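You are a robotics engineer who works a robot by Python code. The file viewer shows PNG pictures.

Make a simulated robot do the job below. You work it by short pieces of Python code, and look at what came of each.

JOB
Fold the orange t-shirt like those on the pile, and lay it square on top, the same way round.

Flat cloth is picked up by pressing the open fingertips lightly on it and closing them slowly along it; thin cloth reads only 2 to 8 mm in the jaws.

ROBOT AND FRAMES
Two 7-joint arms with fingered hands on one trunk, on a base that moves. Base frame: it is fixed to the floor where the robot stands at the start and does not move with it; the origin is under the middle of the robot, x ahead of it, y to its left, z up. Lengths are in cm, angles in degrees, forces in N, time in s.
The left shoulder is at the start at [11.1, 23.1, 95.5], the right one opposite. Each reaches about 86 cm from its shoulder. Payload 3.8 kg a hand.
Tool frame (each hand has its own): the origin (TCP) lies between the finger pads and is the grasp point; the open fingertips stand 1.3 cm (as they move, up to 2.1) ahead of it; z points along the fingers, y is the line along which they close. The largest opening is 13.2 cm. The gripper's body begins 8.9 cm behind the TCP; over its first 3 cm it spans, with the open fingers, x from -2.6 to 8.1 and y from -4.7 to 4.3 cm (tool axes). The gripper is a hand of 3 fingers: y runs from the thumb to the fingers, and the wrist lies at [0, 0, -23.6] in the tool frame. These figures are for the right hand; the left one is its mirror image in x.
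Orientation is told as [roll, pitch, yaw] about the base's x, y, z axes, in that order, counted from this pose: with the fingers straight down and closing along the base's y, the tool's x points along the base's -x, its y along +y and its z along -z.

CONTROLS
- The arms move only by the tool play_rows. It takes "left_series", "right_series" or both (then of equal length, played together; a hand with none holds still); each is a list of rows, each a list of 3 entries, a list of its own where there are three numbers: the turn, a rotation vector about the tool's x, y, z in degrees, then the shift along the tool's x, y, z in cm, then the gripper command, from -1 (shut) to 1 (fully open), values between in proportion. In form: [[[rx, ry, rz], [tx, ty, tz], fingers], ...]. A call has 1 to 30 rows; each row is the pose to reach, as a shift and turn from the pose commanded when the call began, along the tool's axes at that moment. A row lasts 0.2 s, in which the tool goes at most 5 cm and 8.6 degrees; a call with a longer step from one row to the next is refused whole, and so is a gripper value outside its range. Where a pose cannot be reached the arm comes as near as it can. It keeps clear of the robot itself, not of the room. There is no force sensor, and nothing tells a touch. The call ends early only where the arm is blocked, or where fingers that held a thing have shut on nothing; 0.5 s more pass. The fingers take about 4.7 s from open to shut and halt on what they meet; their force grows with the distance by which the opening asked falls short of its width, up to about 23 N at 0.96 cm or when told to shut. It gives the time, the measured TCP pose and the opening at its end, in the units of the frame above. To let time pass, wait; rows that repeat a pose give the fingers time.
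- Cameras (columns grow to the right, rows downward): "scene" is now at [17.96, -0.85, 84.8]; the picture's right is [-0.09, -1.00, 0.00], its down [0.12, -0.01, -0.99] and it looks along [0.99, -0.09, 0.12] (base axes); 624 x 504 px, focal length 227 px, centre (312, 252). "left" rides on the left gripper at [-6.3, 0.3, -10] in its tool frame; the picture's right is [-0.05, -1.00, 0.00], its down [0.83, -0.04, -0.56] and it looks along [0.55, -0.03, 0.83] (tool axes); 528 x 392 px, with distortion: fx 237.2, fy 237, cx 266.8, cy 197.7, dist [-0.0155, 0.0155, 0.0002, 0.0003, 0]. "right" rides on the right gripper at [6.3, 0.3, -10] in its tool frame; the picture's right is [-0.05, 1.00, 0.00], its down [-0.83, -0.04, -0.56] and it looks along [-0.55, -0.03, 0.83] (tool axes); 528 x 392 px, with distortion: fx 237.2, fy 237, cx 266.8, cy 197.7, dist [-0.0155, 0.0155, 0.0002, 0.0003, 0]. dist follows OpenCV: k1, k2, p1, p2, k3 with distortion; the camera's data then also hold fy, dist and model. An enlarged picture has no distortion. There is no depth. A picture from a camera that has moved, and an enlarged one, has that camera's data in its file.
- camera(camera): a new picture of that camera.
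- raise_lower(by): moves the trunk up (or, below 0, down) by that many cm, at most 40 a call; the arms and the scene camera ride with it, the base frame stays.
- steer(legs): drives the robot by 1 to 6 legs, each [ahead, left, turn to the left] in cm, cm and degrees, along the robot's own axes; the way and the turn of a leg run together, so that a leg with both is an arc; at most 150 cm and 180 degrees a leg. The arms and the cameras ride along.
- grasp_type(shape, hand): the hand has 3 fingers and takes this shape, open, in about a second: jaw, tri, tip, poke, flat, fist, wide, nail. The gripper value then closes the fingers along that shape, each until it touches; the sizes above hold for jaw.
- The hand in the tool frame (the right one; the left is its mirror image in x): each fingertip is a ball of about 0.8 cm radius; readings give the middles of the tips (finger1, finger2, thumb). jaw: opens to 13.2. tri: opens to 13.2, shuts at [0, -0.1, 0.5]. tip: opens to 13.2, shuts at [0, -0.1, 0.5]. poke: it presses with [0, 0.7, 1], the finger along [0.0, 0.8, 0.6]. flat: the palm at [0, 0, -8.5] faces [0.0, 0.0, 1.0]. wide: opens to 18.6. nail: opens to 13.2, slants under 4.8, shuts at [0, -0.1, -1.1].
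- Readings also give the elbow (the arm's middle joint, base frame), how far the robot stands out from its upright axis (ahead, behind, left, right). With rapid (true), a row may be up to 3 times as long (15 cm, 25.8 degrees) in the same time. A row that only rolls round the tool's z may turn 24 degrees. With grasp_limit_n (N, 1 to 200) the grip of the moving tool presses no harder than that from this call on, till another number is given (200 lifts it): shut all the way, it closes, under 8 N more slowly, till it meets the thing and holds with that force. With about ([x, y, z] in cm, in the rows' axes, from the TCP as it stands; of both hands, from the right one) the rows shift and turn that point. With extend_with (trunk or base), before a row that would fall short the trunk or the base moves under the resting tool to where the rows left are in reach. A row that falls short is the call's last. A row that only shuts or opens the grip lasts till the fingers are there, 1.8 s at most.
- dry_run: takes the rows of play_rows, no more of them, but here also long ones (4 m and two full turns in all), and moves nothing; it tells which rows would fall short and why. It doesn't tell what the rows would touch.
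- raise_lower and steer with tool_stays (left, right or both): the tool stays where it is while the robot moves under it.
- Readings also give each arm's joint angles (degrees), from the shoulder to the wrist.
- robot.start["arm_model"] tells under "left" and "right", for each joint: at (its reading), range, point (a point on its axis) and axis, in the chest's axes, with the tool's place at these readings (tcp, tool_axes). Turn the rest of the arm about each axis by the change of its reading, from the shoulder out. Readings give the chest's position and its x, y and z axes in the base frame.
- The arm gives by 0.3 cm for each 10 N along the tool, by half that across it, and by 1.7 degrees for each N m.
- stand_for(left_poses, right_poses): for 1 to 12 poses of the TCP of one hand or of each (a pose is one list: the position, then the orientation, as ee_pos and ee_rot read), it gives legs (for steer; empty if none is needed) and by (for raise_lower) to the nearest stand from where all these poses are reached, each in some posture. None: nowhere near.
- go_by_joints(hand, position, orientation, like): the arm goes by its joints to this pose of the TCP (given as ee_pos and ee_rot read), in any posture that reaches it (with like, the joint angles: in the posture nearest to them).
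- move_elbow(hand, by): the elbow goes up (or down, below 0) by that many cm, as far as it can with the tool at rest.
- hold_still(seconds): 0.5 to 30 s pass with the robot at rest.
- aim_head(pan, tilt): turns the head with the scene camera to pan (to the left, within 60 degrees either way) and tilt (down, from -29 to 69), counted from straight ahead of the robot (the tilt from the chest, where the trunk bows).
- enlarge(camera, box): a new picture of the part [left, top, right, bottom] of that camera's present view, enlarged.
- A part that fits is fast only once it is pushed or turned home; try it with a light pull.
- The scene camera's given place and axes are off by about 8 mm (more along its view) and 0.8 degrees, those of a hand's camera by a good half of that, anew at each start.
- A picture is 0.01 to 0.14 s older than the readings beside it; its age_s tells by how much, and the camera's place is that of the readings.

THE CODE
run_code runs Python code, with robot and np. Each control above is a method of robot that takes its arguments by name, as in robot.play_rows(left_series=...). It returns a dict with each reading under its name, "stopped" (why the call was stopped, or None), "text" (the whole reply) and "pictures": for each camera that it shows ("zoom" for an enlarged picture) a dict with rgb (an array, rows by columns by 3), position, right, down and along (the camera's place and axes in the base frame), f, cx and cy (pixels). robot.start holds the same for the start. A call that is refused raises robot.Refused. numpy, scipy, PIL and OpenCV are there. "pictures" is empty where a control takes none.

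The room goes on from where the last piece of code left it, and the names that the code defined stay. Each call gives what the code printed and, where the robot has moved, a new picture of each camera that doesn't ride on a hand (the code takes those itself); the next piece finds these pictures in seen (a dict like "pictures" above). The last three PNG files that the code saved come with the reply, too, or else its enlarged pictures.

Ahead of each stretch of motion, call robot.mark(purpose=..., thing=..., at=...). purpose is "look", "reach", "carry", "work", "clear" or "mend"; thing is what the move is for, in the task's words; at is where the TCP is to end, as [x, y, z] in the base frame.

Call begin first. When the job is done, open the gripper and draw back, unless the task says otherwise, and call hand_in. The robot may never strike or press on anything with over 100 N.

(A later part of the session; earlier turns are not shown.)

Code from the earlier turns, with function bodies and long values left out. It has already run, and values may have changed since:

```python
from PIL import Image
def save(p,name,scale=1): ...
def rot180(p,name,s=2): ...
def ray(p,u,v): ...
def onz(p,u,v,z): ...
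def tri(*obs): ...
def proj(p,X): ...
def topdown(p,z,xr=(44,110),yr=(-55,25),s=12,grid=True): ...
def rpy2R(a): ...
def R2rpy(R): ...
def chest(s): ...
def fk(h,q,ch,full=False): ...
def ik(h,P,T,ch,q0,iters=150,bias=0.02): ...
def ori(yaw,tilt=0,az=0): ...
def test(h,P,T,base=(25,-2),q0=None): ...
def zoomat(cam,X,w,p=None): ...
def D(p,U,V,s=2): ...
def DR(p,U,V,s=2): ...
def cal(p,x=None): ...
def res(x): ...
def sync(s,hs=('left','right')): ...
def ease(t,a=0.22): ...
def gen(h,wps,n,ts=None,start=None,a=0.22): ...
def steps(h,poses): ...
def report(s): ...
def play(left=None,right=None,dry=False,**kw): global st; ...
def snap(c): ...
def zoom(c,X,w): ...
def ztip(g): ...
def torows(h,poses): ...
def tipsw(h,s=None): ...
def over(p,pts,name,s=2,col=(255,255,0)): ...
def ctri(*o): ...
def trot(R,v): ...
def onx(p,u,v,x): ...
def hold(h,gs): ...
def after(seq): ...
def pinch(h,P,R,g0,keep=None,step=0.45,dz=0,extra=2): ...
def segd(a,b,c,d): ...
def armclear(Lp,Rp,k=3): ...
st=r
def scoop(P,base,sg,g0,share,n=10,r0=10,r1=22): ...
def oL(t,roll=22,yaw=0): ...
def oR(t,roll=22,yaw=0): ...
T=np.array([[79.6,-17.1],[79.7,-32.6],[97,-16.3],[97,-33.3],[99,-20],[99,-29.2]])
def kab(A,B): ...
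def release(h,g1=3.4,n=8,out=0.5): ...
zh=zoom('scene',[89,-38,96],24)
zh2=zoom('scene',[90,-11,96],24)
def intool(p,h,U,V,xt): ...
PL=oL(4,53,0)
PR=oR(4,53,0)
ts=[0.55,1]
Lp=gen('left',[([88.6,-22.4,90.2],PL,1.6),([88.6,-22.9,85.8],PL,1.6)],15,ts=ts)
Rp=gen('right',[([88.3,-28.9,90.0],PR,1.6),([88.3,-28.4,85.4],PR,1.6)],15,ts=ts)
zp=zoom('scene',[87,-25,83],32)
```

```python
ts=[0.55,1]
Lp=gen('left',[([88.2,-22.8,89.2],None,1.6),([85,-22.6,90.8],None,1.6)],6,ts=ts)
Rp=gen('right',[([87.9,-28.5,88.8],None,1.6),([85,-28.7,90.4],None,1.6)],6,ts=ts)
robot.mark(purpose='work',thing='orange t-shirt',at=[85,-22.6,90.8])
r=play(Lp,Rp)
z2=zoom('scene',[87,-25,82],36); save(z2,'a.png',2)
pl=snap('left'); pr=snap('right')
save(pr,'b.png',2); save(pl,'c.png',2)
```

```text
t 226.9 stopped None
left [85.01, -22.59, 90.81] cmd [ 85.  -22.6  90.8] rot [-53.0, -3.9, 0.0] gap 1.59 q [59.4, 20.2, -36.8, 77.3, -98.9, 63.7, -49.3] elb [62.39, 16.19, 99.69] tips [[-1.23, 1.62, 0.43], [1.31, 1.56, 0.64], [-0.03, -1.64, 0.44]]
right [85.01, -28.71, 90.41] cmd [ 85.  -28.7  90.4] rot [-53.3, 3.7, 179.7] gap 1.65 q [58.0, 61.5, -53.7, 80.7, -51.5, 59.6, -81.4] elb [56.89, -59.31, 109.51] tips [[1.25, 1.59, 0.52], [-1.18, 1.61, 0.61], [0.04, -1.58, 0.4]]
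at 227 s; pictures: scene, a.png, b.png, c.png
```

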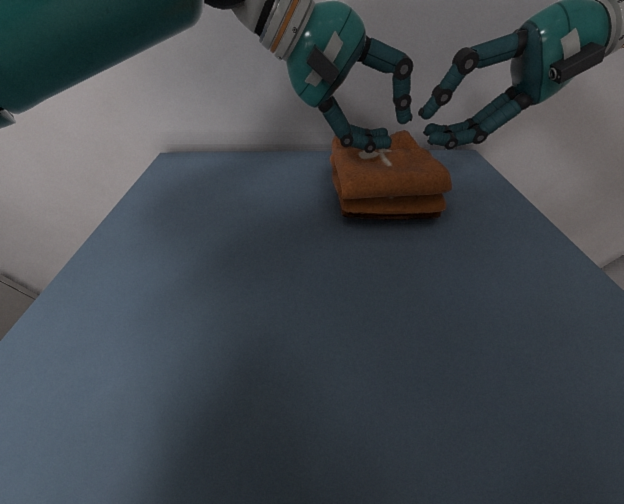

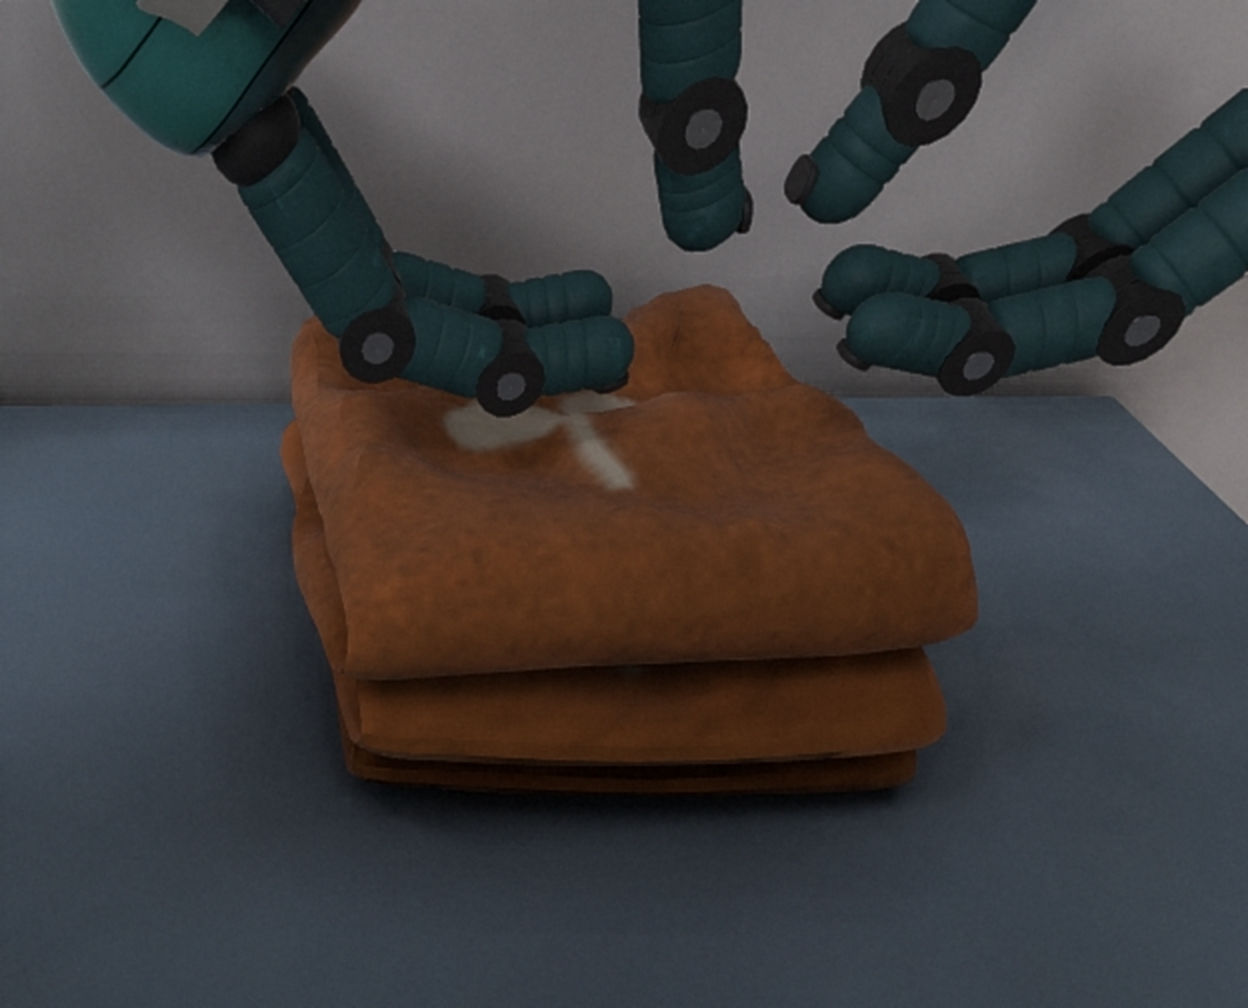

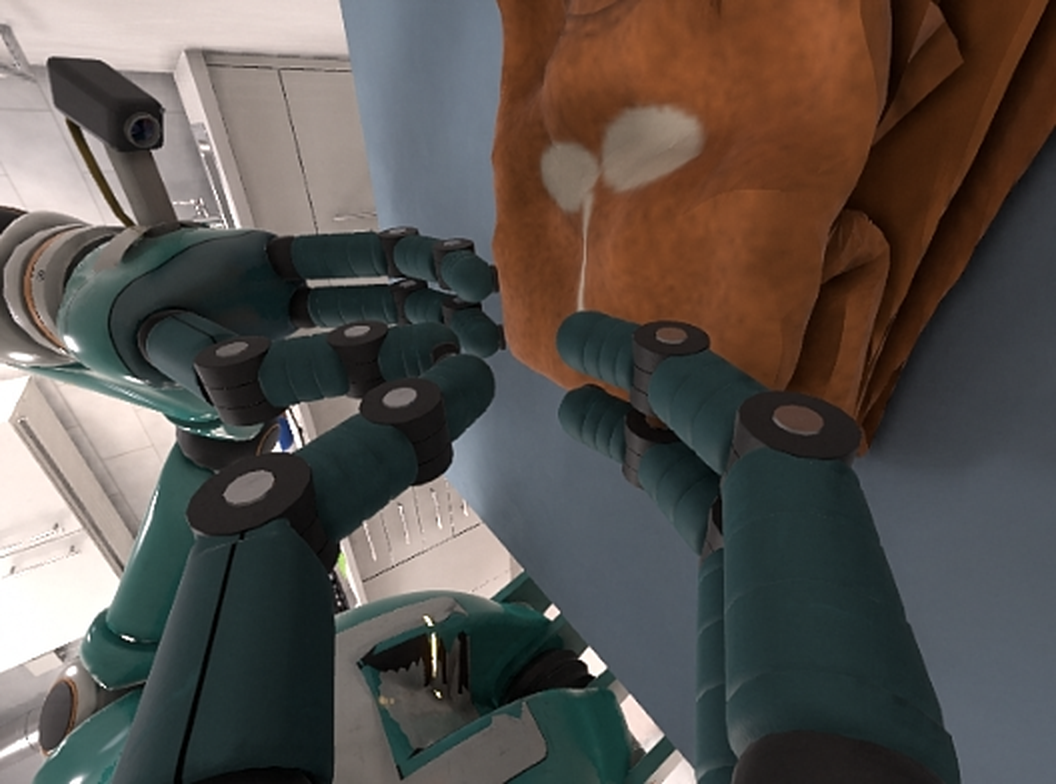

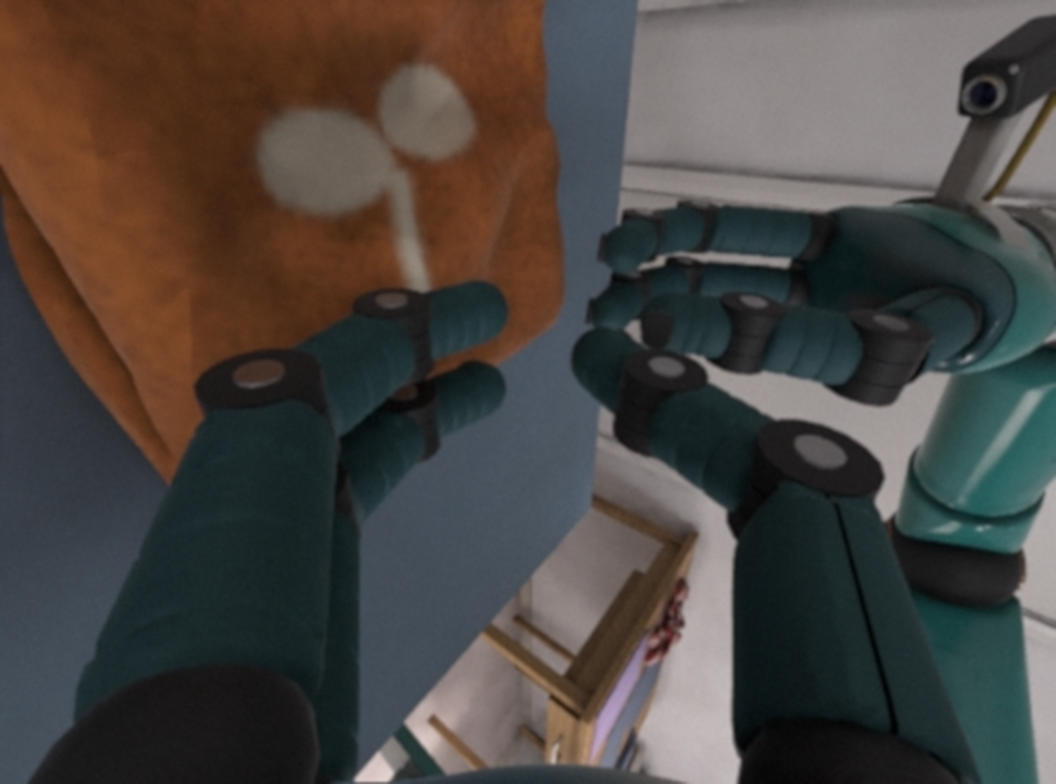

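```python
print('leaf join',ctri(D(pl,385,148),D(pr,600,165)))
ts=[0.45,1]
Lp=gen('left',[([82.5,-22.5,88.6],None,1.6),([82.2,-22.5,84.9],None,1.6)],8,ts=ts)
Rp=gen('right',[([83.2,-28.3,88.2],None,1.6),([82.9,-28.2,84.5],None,1.6)],8,ts=ts)
Lp+=[Lp[-1]]*2; Rp+=[Rp[-1]]*2
ts=[0.4,1]
L2=gen('left',[([82.6,-22.5,88.8],None,1.6),([90,-22.5,91.0],None,1.6)],8,ts=ts,start=Lp[-1])
R2=gen('right',[([83.3,-28.2,88.4],None,1.6),([90,-28.2,90.6],None,1.6)],8,ts=ts,start=Rp[-1])
r=play(Lp+L2,Rp+R2,dry=True)
if 'every row is in reach' in r['text']:
    robot.mark(purpose='work',thing='orange t-shirt',at=[90,-22.5,91.0])
    r=play(Lp+L2,Rp+R2)
    z2=zoom('scene',[87,-25,82],36); save(z2,'a.png',2)
    pl=snap('left'); pr=snap('right')
    save(pr,'b.png',2); save(pl,'c.png',2)
```

```text
leaf join (array([ 89.69, -24.38,  84.08]), [0.01, 0.01])
{'left': (np.float64(2.37), np.float64(0.0)), 'right': (np.float64(2.16), np.float64(0.0))}
every row is in reach
left fingertips at the last pose, as now bent (base frame): [[91.3, -21.9, 89.5], [88.9, -22.0, 89.3], [90.0, -23.8, 92.1]]
right fingertips at the last pose, as now bent (base frame): [[91.3, -28.8, 89.1], [88.9, -28.7, 88.9], [89.9, -26.9, 91.7]]
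t 230.9 stopped None
left [90.03, -22.48, 91.05] cmd [ 90.  -22.5  91. ] rot [-53.1, -3.9, 0.0] gap 1.62 q [66.2, 16.4, -34.6, 59.8, -94.0, 65.1, -60.3] elb [64.43, 13.11, 102.59] tips [[-1.23, 1.62, 0.43], [1.21, 1.57, 0.49], [-0.03, -1.64, 0.44]]
right [89.97, -28.17, 90.66] cmd [ 90.  -28.2  90.6] rot [-53.0, 4.0, -179.9] gap 1.59 q [64.5, 53.3, -55.1, 64.4, -51.3, 65.9, -85.8] elb [60.6, -55.31, 109.41] tips [[1.16, 1.52, 0.61], [-1.25, 1.69, 0.54], [0.04, -1.58, 0.4]]
at 231 s; pictures: scene, a.png, b.png, c.png
```

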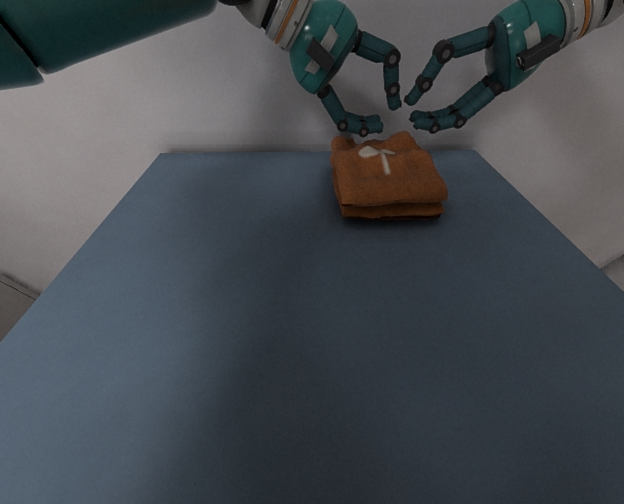

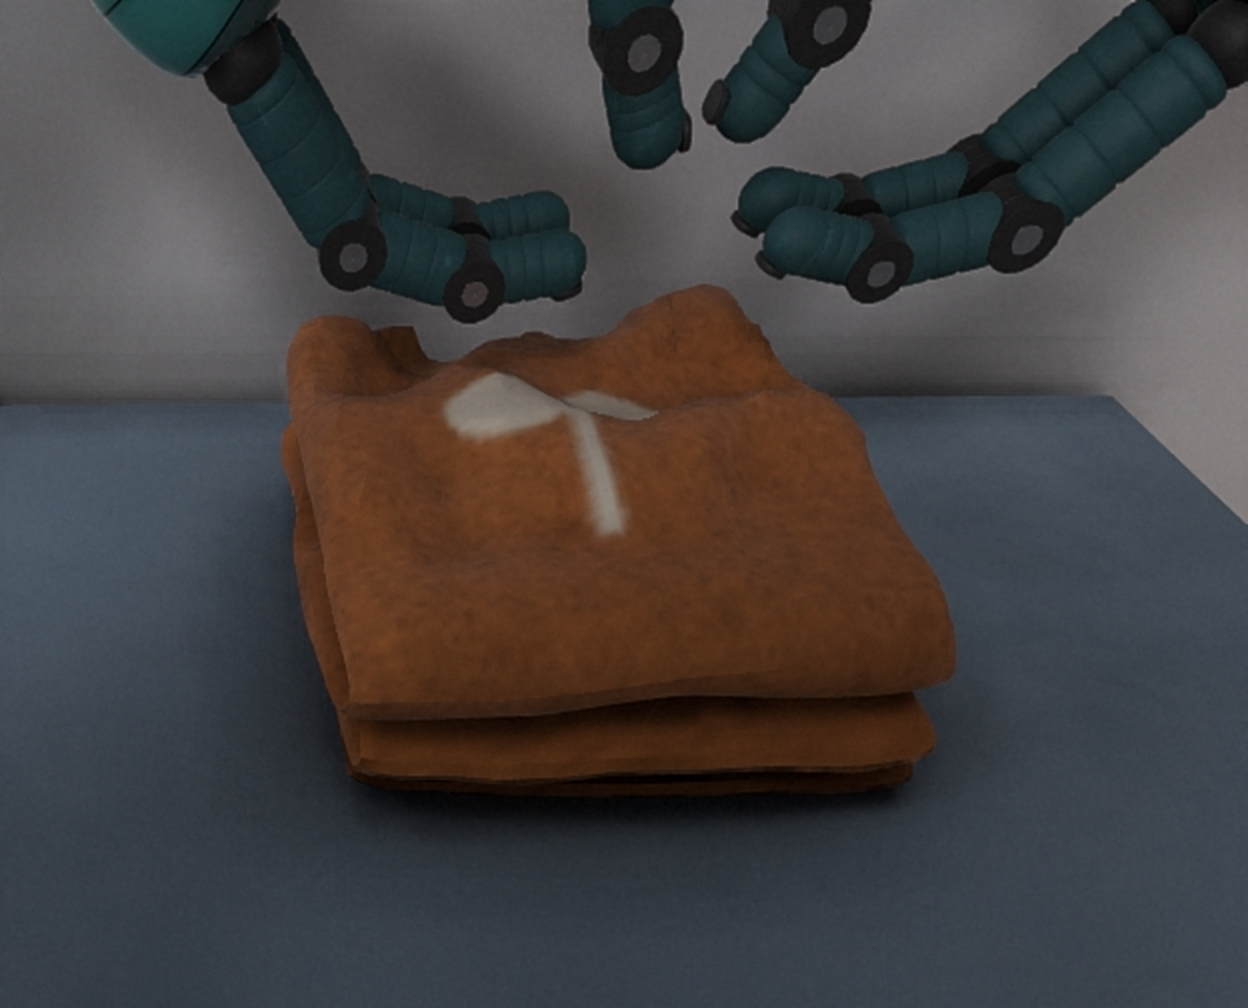

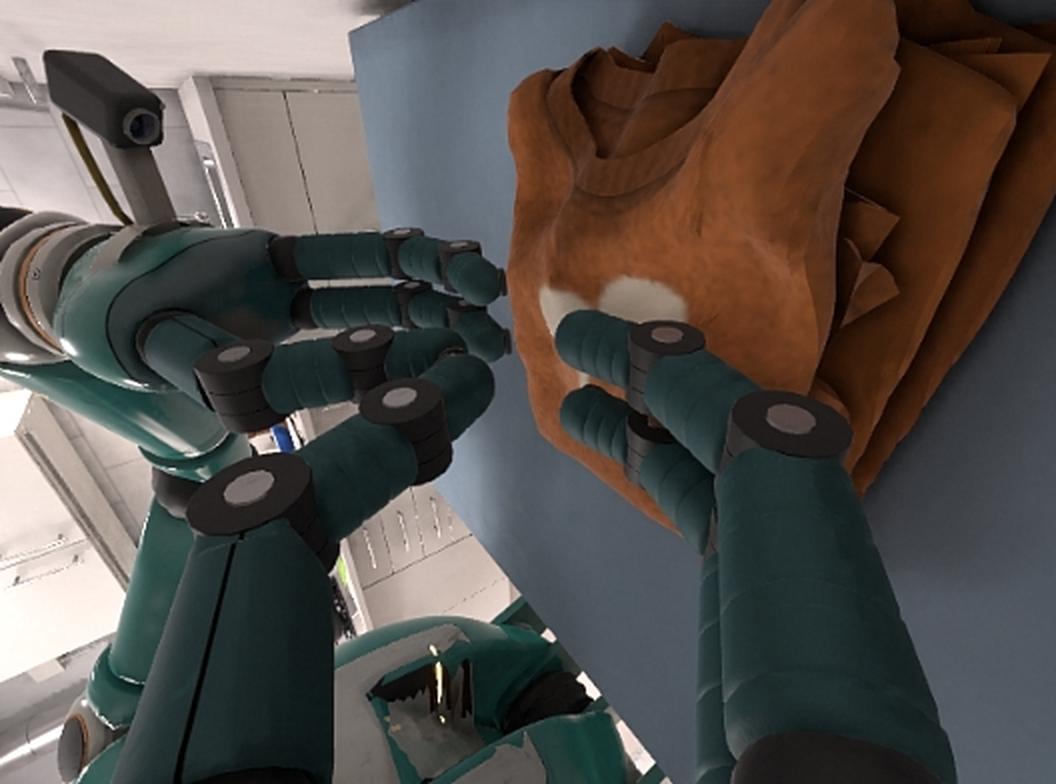

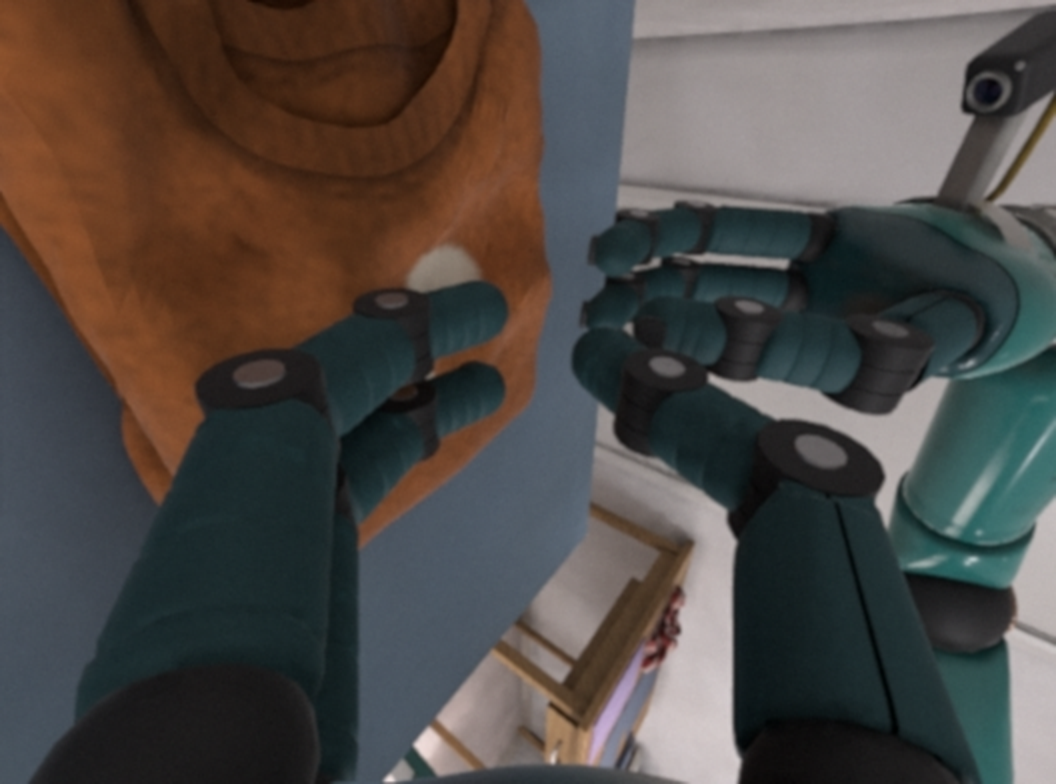

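```python
SL=oL(4,52,18); SR=oR(4,52,-18)
ts=[0.55,1]
Lp=gen('left',[([95.8,-22.0,88.8],SL,1.6),([96.1,-21.0,85.0],SL,1.6)],11,ts=ts)
Rp=gen('right',[([96.4,-27.7,88.8],SR,1.6),([96.8,-29.0,84.6],SR,1.6)],11,ts=ts)
Lp+=[Lp[-1]]*2; Rp+=[Rp[-1]]*2
ts=[0.5,1]
L2=gen('left',[([95.7,-21.0,88.8],None,1.6),([92.5,-21.8,91.0],oL(4,52,10),1.6)],7,ts=ts,start=Lp[-1])
R2=gen('right',[([96.4,-29.0,88.4],None,1.6),([92.5,-28.8,90.6],oR(4,52,-10),1.6)],7,ts=ts,start=Rp[-1])
print('camera end x',max((P+R@np.array([-10.5,0,-13]))[0] for P,R,g in Lp+L2),max((P+R@np.array([10.5,0,-13]))[0] for P,R,g in Rp+R2))
r=play(Lp+L2,Rp+R2,dry=True); armclear(Lp+L2,Rp+R2,4)
if 'every row is in reach' in r['text']:
    robot.mark(purpose='work',thing='orange t-shirt',at=[92.5,-21.8,91.0])
    r=play(Lp+L2,Rp+R2)
    z2=zoom('scene',[87,-25,82],36); save(z2,'a.png',2)
    pl=snap('left'); pr=snap('right')
    save(pr,'b.png',2); save(pl,'c.png',2)
```

```text
camera end x 102.36517694016423 103.0651769401642
{'left': (np.float64(1.64), np.float64(4.37)), 'right': (np.float64(1.8), np.float64(4.37))}
every row is in reach
left fingertips at the last pose, as now bent (base frame): [[93.7, -21.0, 89.5], [91.4, -21.4, 89.4], [92.7, -23.1, 92.1]]
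right fingertips at the last pose, as now bent (base frame): [[93.7, -29.5, 89.1], [91.3, -29.3, 88.9], [92.7, -27.4, 91.7]]
0 18.4 0.0 0.0 [ 65.  13. 103.] [ 89.  -4. 105.] [ 61. -55. 109.] [ 89. -47. 105.]
4 17.5 0.0 0.0 [ 65.  13. 104.] [ 89.  -4. 104.] [ 62. -54. 109.] [ 90. -45. 104.]
8 19.1 0.0 0.0 [ 65.  13. 103.] [ 89.  -4. 100.] [ 62. -53. 107.] [ 90. -46. 100.]
12 19.8 0.0 0.0 [ 65.  13. 103.] [ 89.  -4. 100.] [ 62. -52. 107.] [ 90. -46.  99.]
16 19.8 0.0 0.0 [ 65.  15. 105.] [ 89.  -4. 104.] [ 61. -54. 109.] [ 90. -46. 103.]
19 19.3 0.0 0.0 [ 66.  16. 105.] [ 88.  -4. 106.] [ 60. -56. 110.] [ 88. -47. 105.]
t 235.2 stopped None
left [92.49, -21.76, 91.04] cmd [ 92.5 -21.8  91. ] rot [-52.3, -4.1, 10.1] gap 1.59 q [65.1, 17.7, -35.6, 63.7, -101.1, 58.9, -48.5] elb [64.2, 13.9, 102.18] tips [[-1.23, 1.62, 0.43], [1.21, 1.57, 0.49], [-0.03, -1.64, 0.44]]
right [92.45, -28.76, 90.59] cmd [ 92.5 -28.8  90.6] rot [-52.0, 3.9, 170.0] gap 1.71 q [64.7, 55.4, -57.0, 67.8, -53.0, 56.4, -77.3] elb [60.2, -56.08, 110.0] tips [[1.23, 1.55, 0.53], [-1.23, 1.69, 0.57], [0.04, -1.58, 0.4]]
at 235 s; pictures: scene, a.png, b.png, c.png
```

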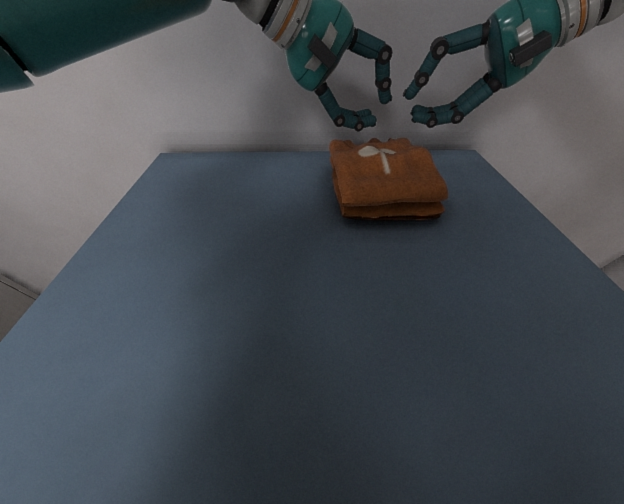

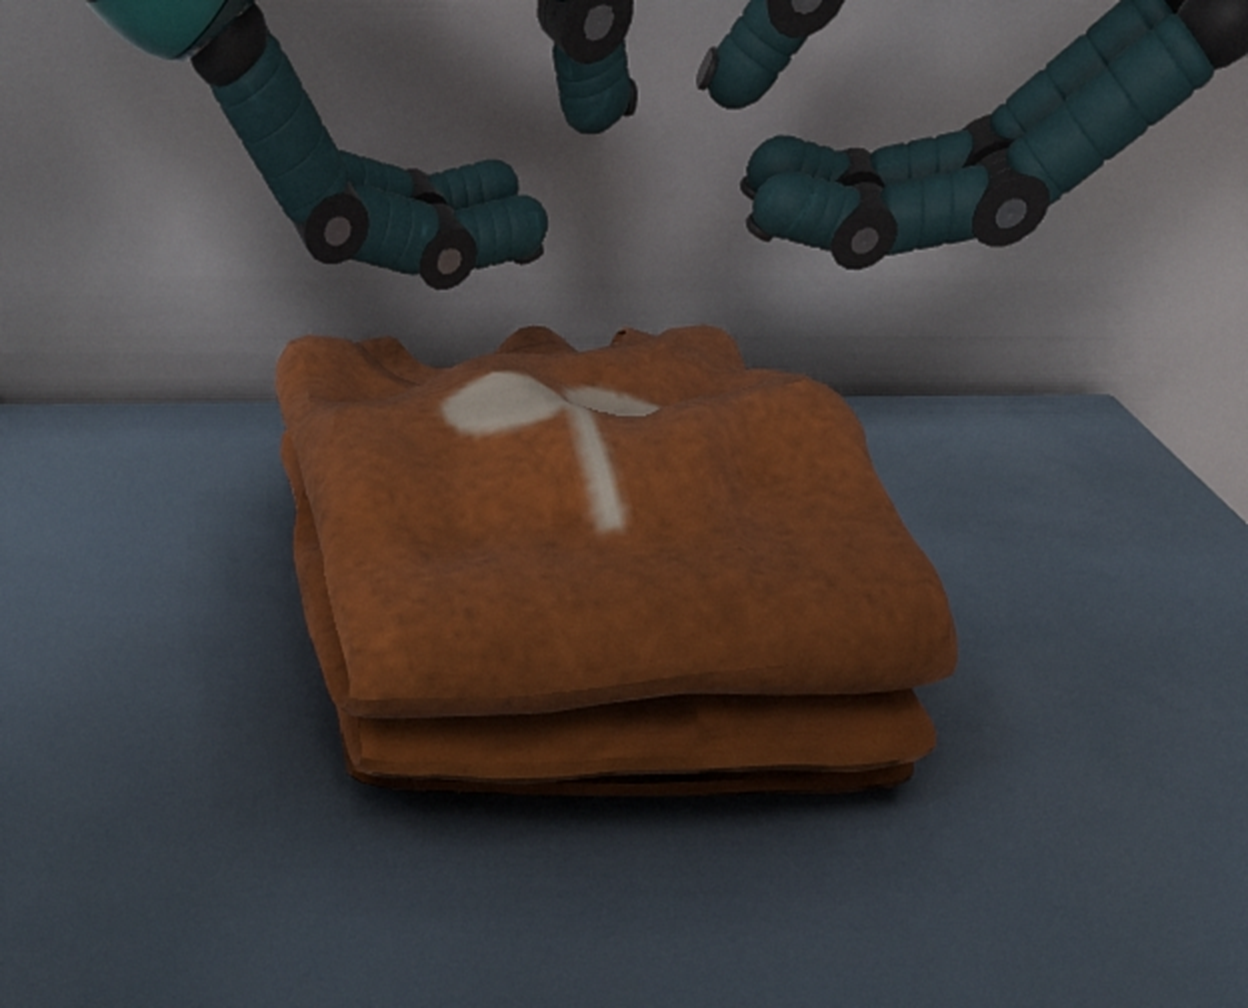

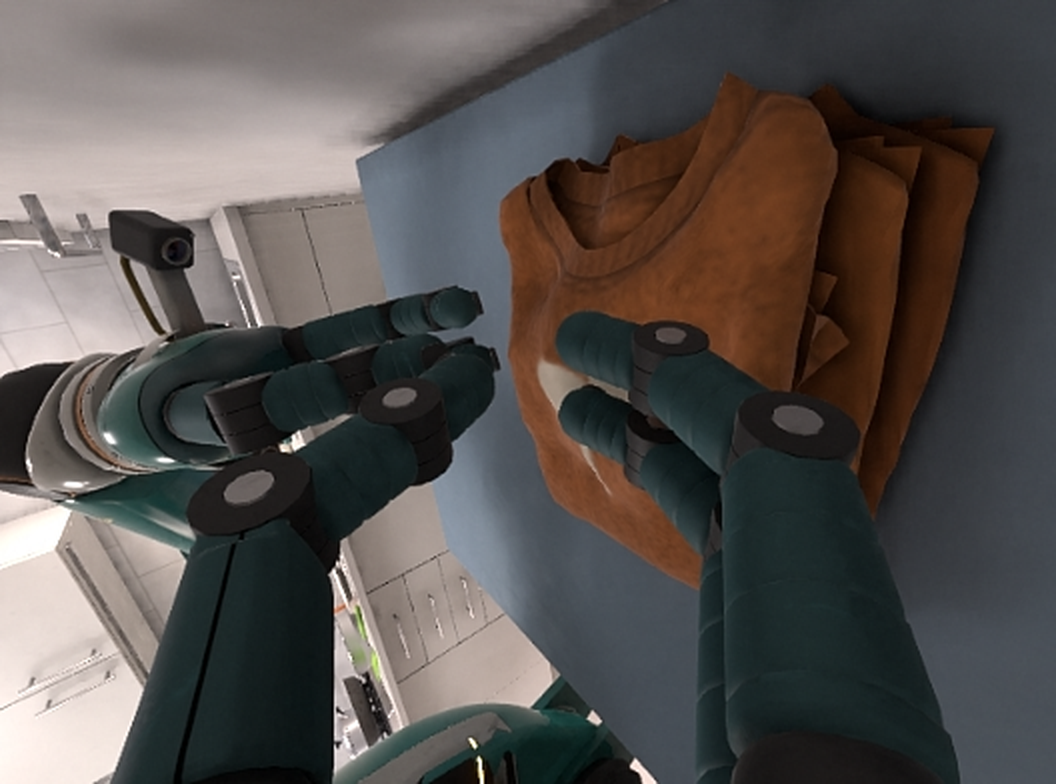

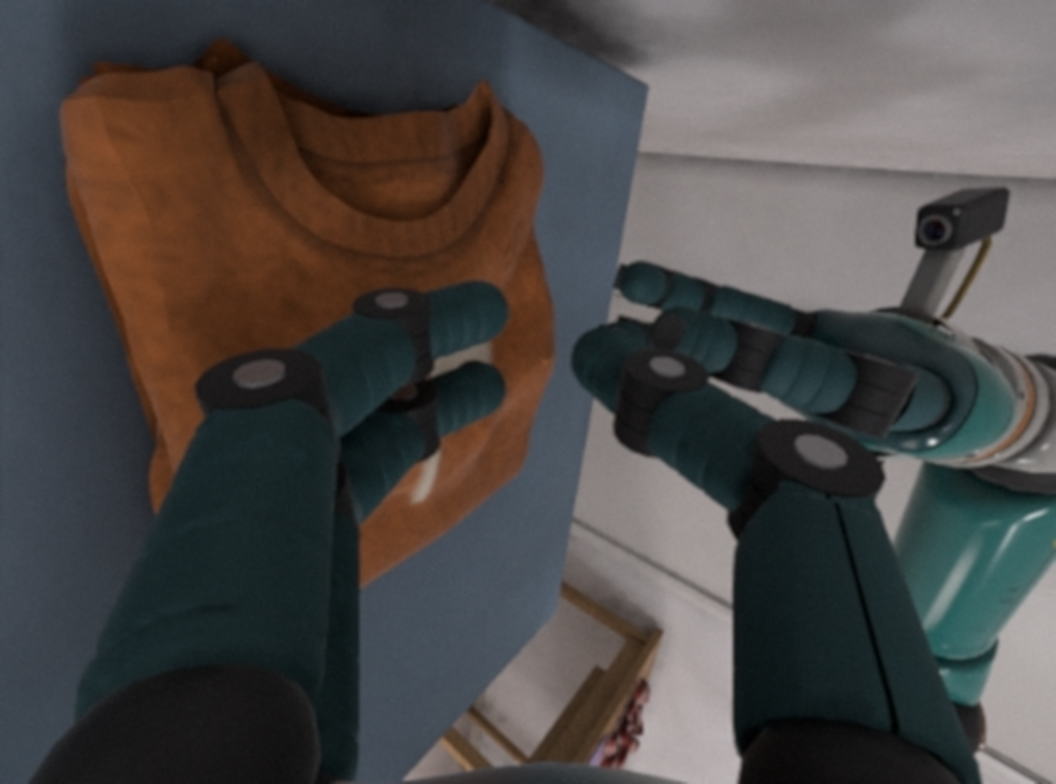

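```python
ts=[0.4,1]
Lp=gen('left',[([90.8,-23.2,88.6],oL(4,53,5),1.6),([90.5,-23.4,84.9],oL(4,53,5),1.6)],8,ts=ts)
Rp=gen('right',[([90.6,-28.8,88.2],oR(4,53,-5),1.6),([90.3,-28.9,84.5],oR(4,53,-5),1.6)],8,ts=ts)
Lp+=[Lp[-1]]*2; Rp+=[Rp[-1]]*2
ts=[0.3,1]
L2=gen('left',[([90.4,-22.9,89],oL(5,51,5),1.6),([87.5,-12,97],oL(26,22,0),6)],13,ts=ts,start=Lp[-1])
R2=gen('right',[([90.2,-29.4,88.6],oR(5,51,-5),1.6),([87.5,-38,97],oR(26,22,0),6)],13,ts=ts,start=Rp[-1])
r=play(Lp+L2,Rp+R2,dry=True); armclear(Lp+L2,Rp+R2,4)
if 'every row is in reach' in r['text']:
    robot.mark(purpose='work',thing='orange t-shirt',at=[90.5,-23.4,84.9])
    r=play(Lp,Rp)
    robot.mark(purpose='clear',thing='orange t-shirt',at=[87.5,-12,97])
    r=play(L2,R2)
    z2=zoom('scene',[87,-25,82],36); save(z2,'a.png',2)
    pl=zoom('left',[89,-25,82],34); pr=zoom('right',[89,-25,82],34)
    save(pl,'b.png',2); save(pr,'c.png',2)
```

```text
{'left': (np.float64(2.37), np.float64(5.87)), 'right': (np.float64(2.02), np.float64(5.87))}
every row is in reach
left fingertips at the last pose, as now bent (base frame): [[89.1, -10.7, 96.6], [86.9, -10.7, 95.5], [87.4, -13.7, 97.3]]
right fingertips at the last pose, as now bent (base frame): [[89.1, -39.3, 96.6], [86.9, -39.3, 95.5], [87.4, -36.3, 97.3]]
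0 19.1 0.0 0.0 [ 64.  14. 103.] [ 88.  -4. 105.] [ 60. -56. 110.] [ 88. -47. 105.]
4 18.2 0.0 0.0 [ 64.  13. 102.] [ 88.  -5. 101.] [ 60. -55. 108.] [ 88. -48. 101.]
8 18.2 0.0 0.0 [ 64.  13. 101.] [88. -5. 99.] [ 60. -55. 106.] [ 88. -48.  99.]
12 18.4 0.0 0.0 [ 64.  14. 103.] [ 88.  -5. 101.] [ 60. -56. 108.] [ 88. -48. 101.]
16 21.0 0.0 0.0 [ 66.  18. 107.] [ 85.  -5. 109.] [ 58. -59. 113.] [ 85. -47. 109.]
20 29.7 0.0 0.0 [ 66.  23. 114.] [ 79.  -4. 116.] [ 54. -63. 120.] [ 79. -47. 116.]
22 32.0 0.0 0.0 [ 66.  24. 116.] [ 78.  -3. 117.] [ 53. -63. 121.] [ 78. -47. 117.]
t 237.7 stopped None
left [90.52, -23.44, 85.05] cmd [ 90.5 -23.4  84.9] rot [-53.1, -4.1, 5.0] gap 1.56 q [62.4, 13.2, -36.7, 55.5, -96.9, 56.9, -61.8] elb [63.0, 11.9, 100.18] tips [[-1.28, 1.5, 0.48], [1.18, 1.44, 0.48], [-0.03, -1.64, 0.44]]
right [90.25, -28.88, 84.5] cmd [ 90.3 -28.9  84.5] rot [-52.7, 3.8, 175.2] gap 1.5 q [59.8, 50.6, -56.0, 61.3, -51.9, 59.9, -88.8] elb [59.81, -54.8, 106.5] tips [[1.22, 1.62, 0.6], [-1.23, 1.46, 0.53], [0.04, -1.58, 0.4]]
t 240.8 stopped None
left [87.58, -11.95, 97.05] cmd [ 87.5 -12.   97. ] rot [-22.0, -26.0, 0.1] gap 5.88 q [70.8, 36.2, -46.8, 100.1, -122.2, 78.2, -27.1] elb [65.0, 22.41, 108.11] tips [[-1.23, 3.8, 0.58], [1.19, 3.74, 0.55], [-0.01, -3.88, 0.37]]
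right [87.52, -37.98, 97.03] cmd [ 87.5 -38.   97. ] rot [-22.1, 25.9, -179.8] gap 6.0 q [72.0, 80.4, -64.1, 103.3, -85.3, 49.9, -57.0] elb [53.31, -63.41, 120.1] tips [[1.23, 3.84, 0.5], [-1.21, 3.77, 0.46], [-0.05, -3.88, 0.44]]
at 241 s; pictures: scene, a.png, b.png, c.png
```

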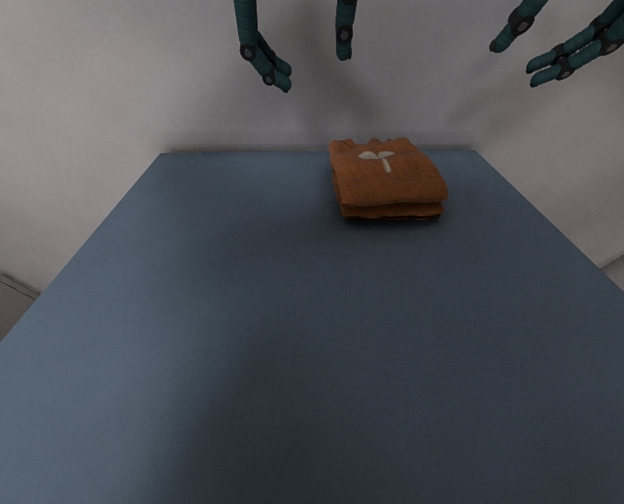

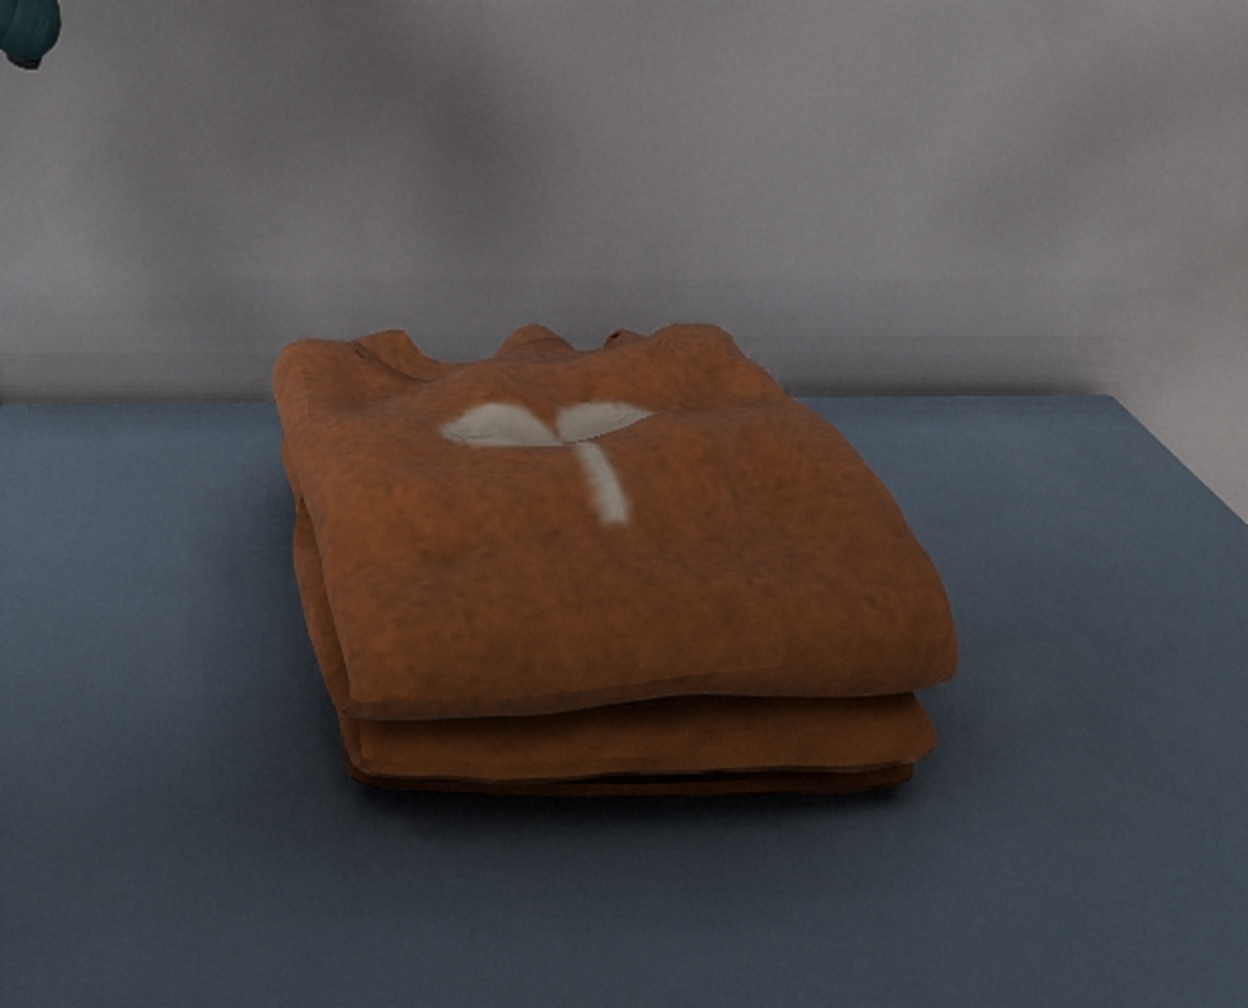

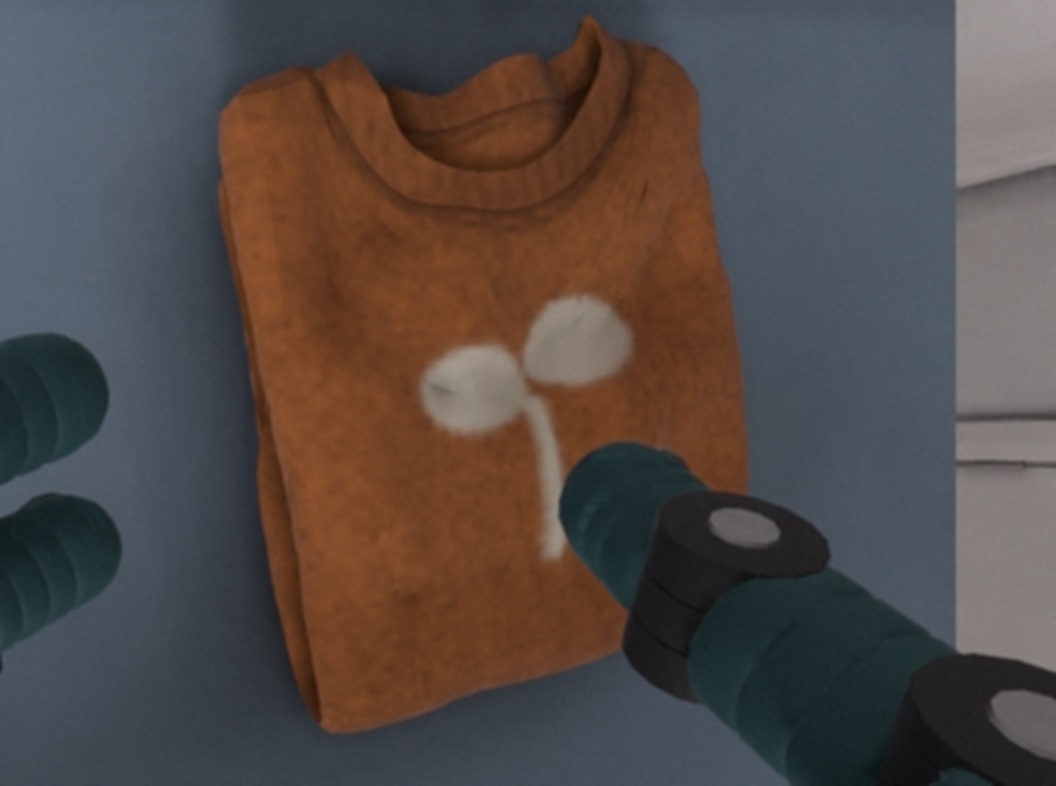

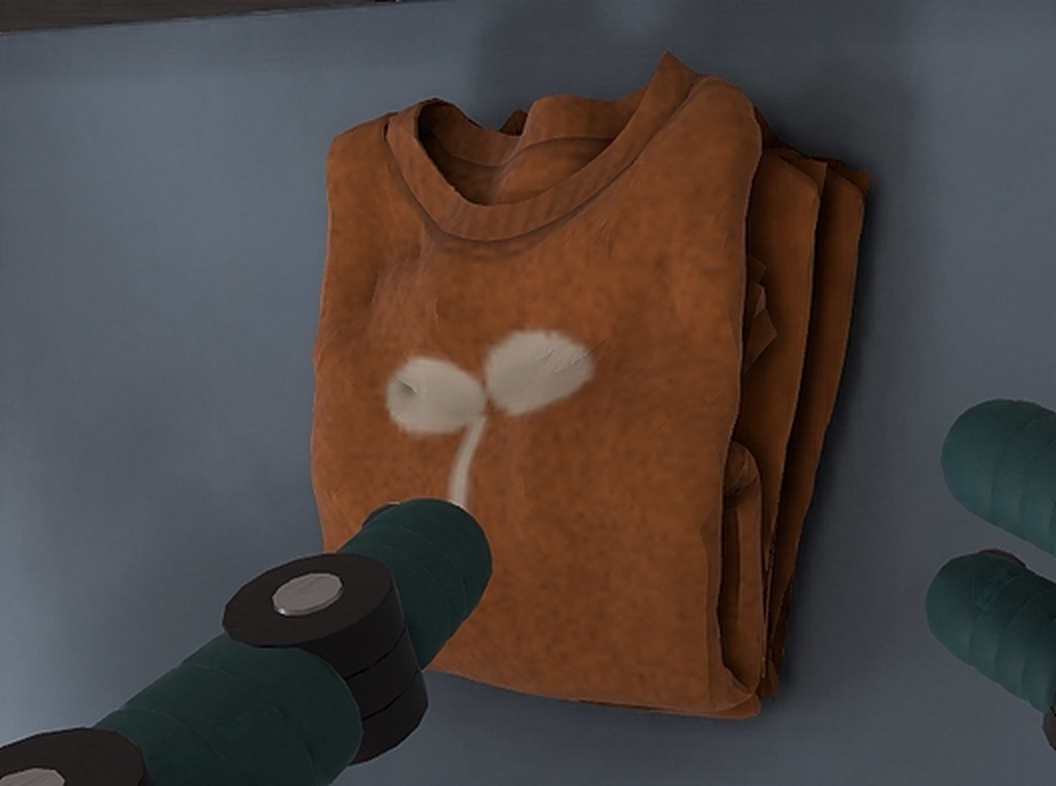

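```python
M={}
M['foldL']=ctri(D(z2,350,708),D(pl,326,726)); M['foldR']=ctri(D(z2,953,672),D(pr,750,700))
M['shL']=ctri(D(pl,226,108),D(pr,332,142)); M['shR']=ctri(D(pl,690,72),D(pr,745,95))
M['colL']=ctri(D(pl,350,54),D(pr,432,99)); M['colR']=ctri(D(pl,589,17),D(pr,669,52))
M['leafjoin']=ctri(D(pl,525,385),D(pr,486,400)); M['stem']=ctri(D(pl,552,558),D(z2,615,523))
M['pileR']=ctri(D(z2,934,748),D(pr,756,716))
for k,v in M.items(): print(k,v)
A=np.array([M[k][0][:2] for k in ('foldL','foldR','shL','shR','colL','colR')])
th,_,_=kab(T,A); print('turn',np.degrees(th),'offset',A.mean(0)-T.mean(0))
for nm,(u,v) in dict(bl=(352,770),br=(912,778)).items(): print(nm,onz(cal(z2),u/2-.25,v/2-.25,78.5).round(1))
tl=topdown(cal(pl),82.3,(74,104),(-40,-10),26); tr=topdown(cal(pr),82.3,(74,104),(-40,-10),26)
Image.fromarray(np.hstack([tl,tr])).save('a.png')
```

```text
foldL (array([ 79.4 , -16.87,  81.4 ]), [0.12, 0.12])
foldR (array([ 81.13, -33.6 ,  80.94]), [0.41, 0.41])
shL (array([ 97.47, -16.26,  81.32]), [0.24, 0.24])
shR (array([ 98.53, -31.8 ,  82.26]), [0.02, 0.02])
colL (array([ 98.97, -20.24,  81.21]), [0.26, 0.26])
colR (array([100.3 , -28.74,  81.2 ]), [0.21, 0.21])
leafjoin (array([ 89.18, -24.39,  82.68]), [0.01, 0.01])
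stem (array([ 83.9 , -23.99,  83.94]), [0.06, 0.06])
pileR (array([ 80.07, -33.4 ,  79.22]), [0.38, 0.38])
turn 3.516673806438332 offset [0.75  0.165]
bl [ 80.3 -17.2  78.5]
br [ 79.9 -32.7  78.5]
at 241 s; pictures: a.png
```

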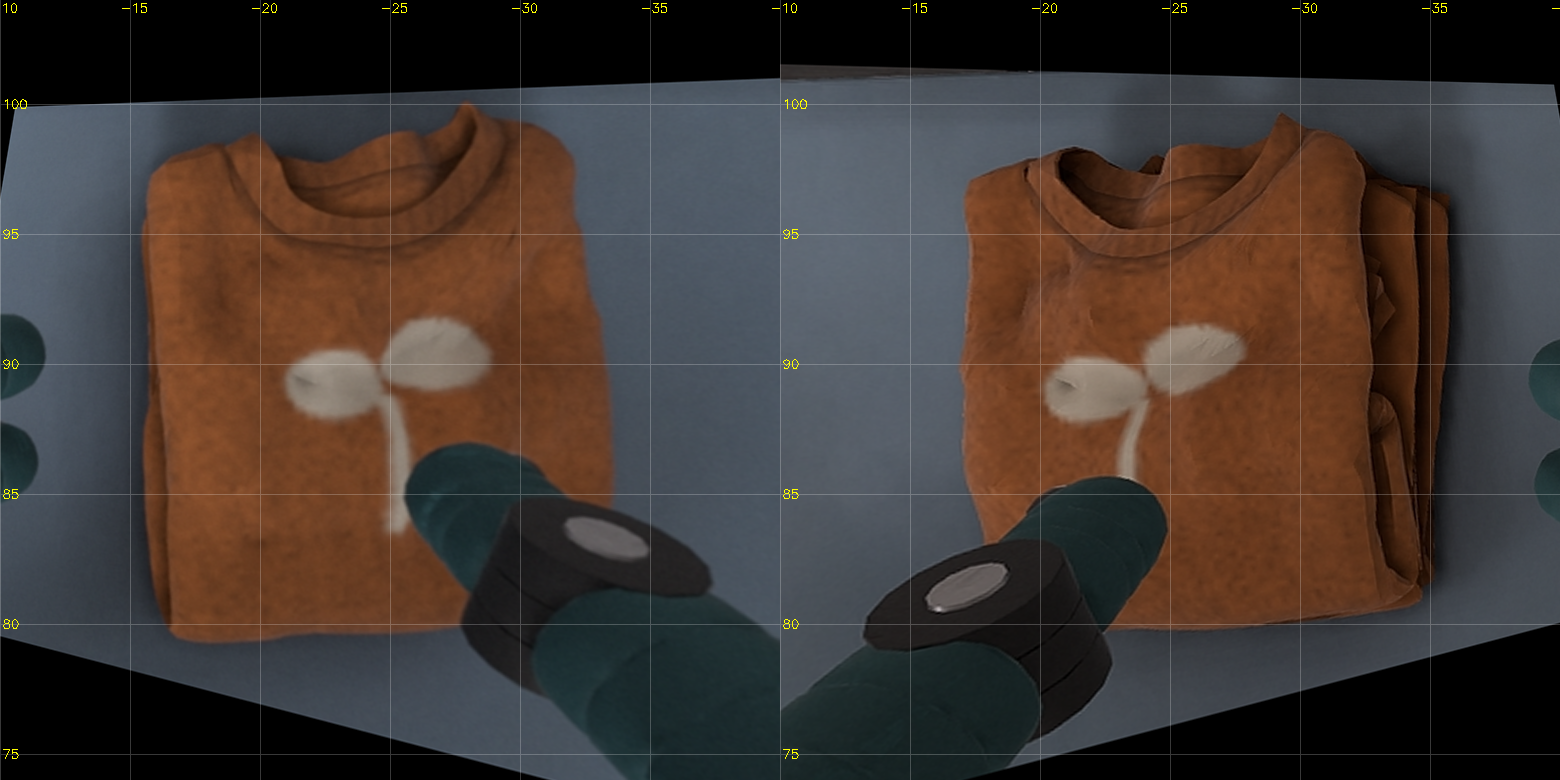

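```python
Lp=gen('left',[([73,4,102],oL(35,15,0),13.2)],14)
Rp=gen('right',[([73,-42,102],oR(35,15,0),13.2)],14)
r=play(Lp,Rp,dry=True)
if 'every row is in reach' in r['text']:
    robot.mark(purpose='clear',thing='orange t-shirt',at=[73,4,102])
    r=play(Lp,Rp)
    z3=zoom('scene',[87,-25,82],36); save(z3,'a.png',2)
    print(np.abs(np.asarray(z3['rgb'],float)-np.asarray(z2['rgb'],float))[170:400,130:490].mean())
```

```text
{'left': (np.float64(2.03), np.float64(1.04)), 'right': (np.float64(1.45), np.float64(1.04))}
left hand would fall short: row 14 (row 14: joint 4, 6 at its end (1 is at the shoulder); short by 0.3 cm and 0.0 degrees; another posture of the arm reaches the last pose; with extend_with the robot looks for a place from which the rows are in reach)
left fingertips at the last pose, as now bent (base frame): [[74.9, 7.5, 101.4], [72.9, 7.4, 100.1], [72.7, 0.1, 102.5]]
right fingertips at the last pose, as now bent (base frame): [[74.8, -45.5, 101.5], [72.9, -45.5, 100.1], [72.6, -38.1, 102.5]]
at 241 s; pictures: scene
```

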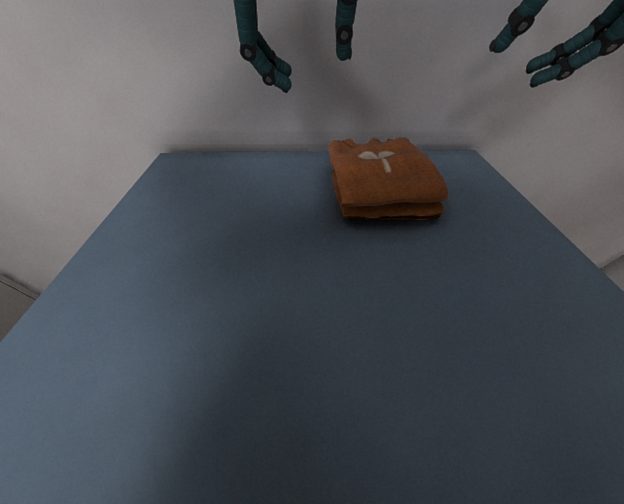

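```python
Lp=gen('left',[([77,3,100],oL(33,24,0),13.2)],13)
Rp=gen('right',[([77,-44,100],oR(33,20,0),13.2)],13)
r=play(Lp,Rp,dry=True)
if 'every row is in reach' in r['text']:
    robot.mark(purpose='clear',thing='orange t-shirt',at=[77,3,100])
    r=play(Lp,Rp)
    z3=zoom('scene',[87,-25,82],36); save(z3,'a.png',2)
    print(np.abs(np.asarray(z3['rgb'],float)-np.asarray(z2['rgb'],float))[170:400,130:490].mean())
```

```text
{'left': (np.float64(1.83), np.float64(0.72)), 'right': (np.float64(1.23), np.float64(0.72))}
every row is in reach
left fingertips at the last pose, as now bent (base frame): [[79.2, 6.2, 98.9], [77.1, 6.2, 97.7], [76.4, -0.7, 101.0]]
right fingertips at the last pose, as now bent (base frame): [[79.0, -47.4, 99.2], [77.0, -47.4, 97.9], [76.5, -40.2, 100.8]]
t 243.9 stopped None
left [77.06, 2.98, 100.01] cmd [ 77.   3. 100.] rot [-24.0, -33.0, 0.2] gap 13.17 q [48.0, 66.8, -29.2, 134.4, -115.3, 72.1, -27.0] elb [52.6, 38.39, 109.79] tips [[-1.16, 7.29, 0.47], [1.25, 7.37, 0.5], [0.0, -7.55, 0.41]]
right [77.01, -43.99, 100.0] cmd [ 77. -44. 100.] rot [-19.8, 33.1, -179.8] gap 13.2 q [64.6, 107.7, -64.7, 127.2, -85.1, 34.3, -57.1] elb [40.4, -66.78, 127.31] tips [[1.16, 7.42, 0.55], [-1.24, 7.34, 0.49], [-0.01, -7.51, 0.43]]
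4.6319323671497585
at 244 s; pictures: scene, a.png
```

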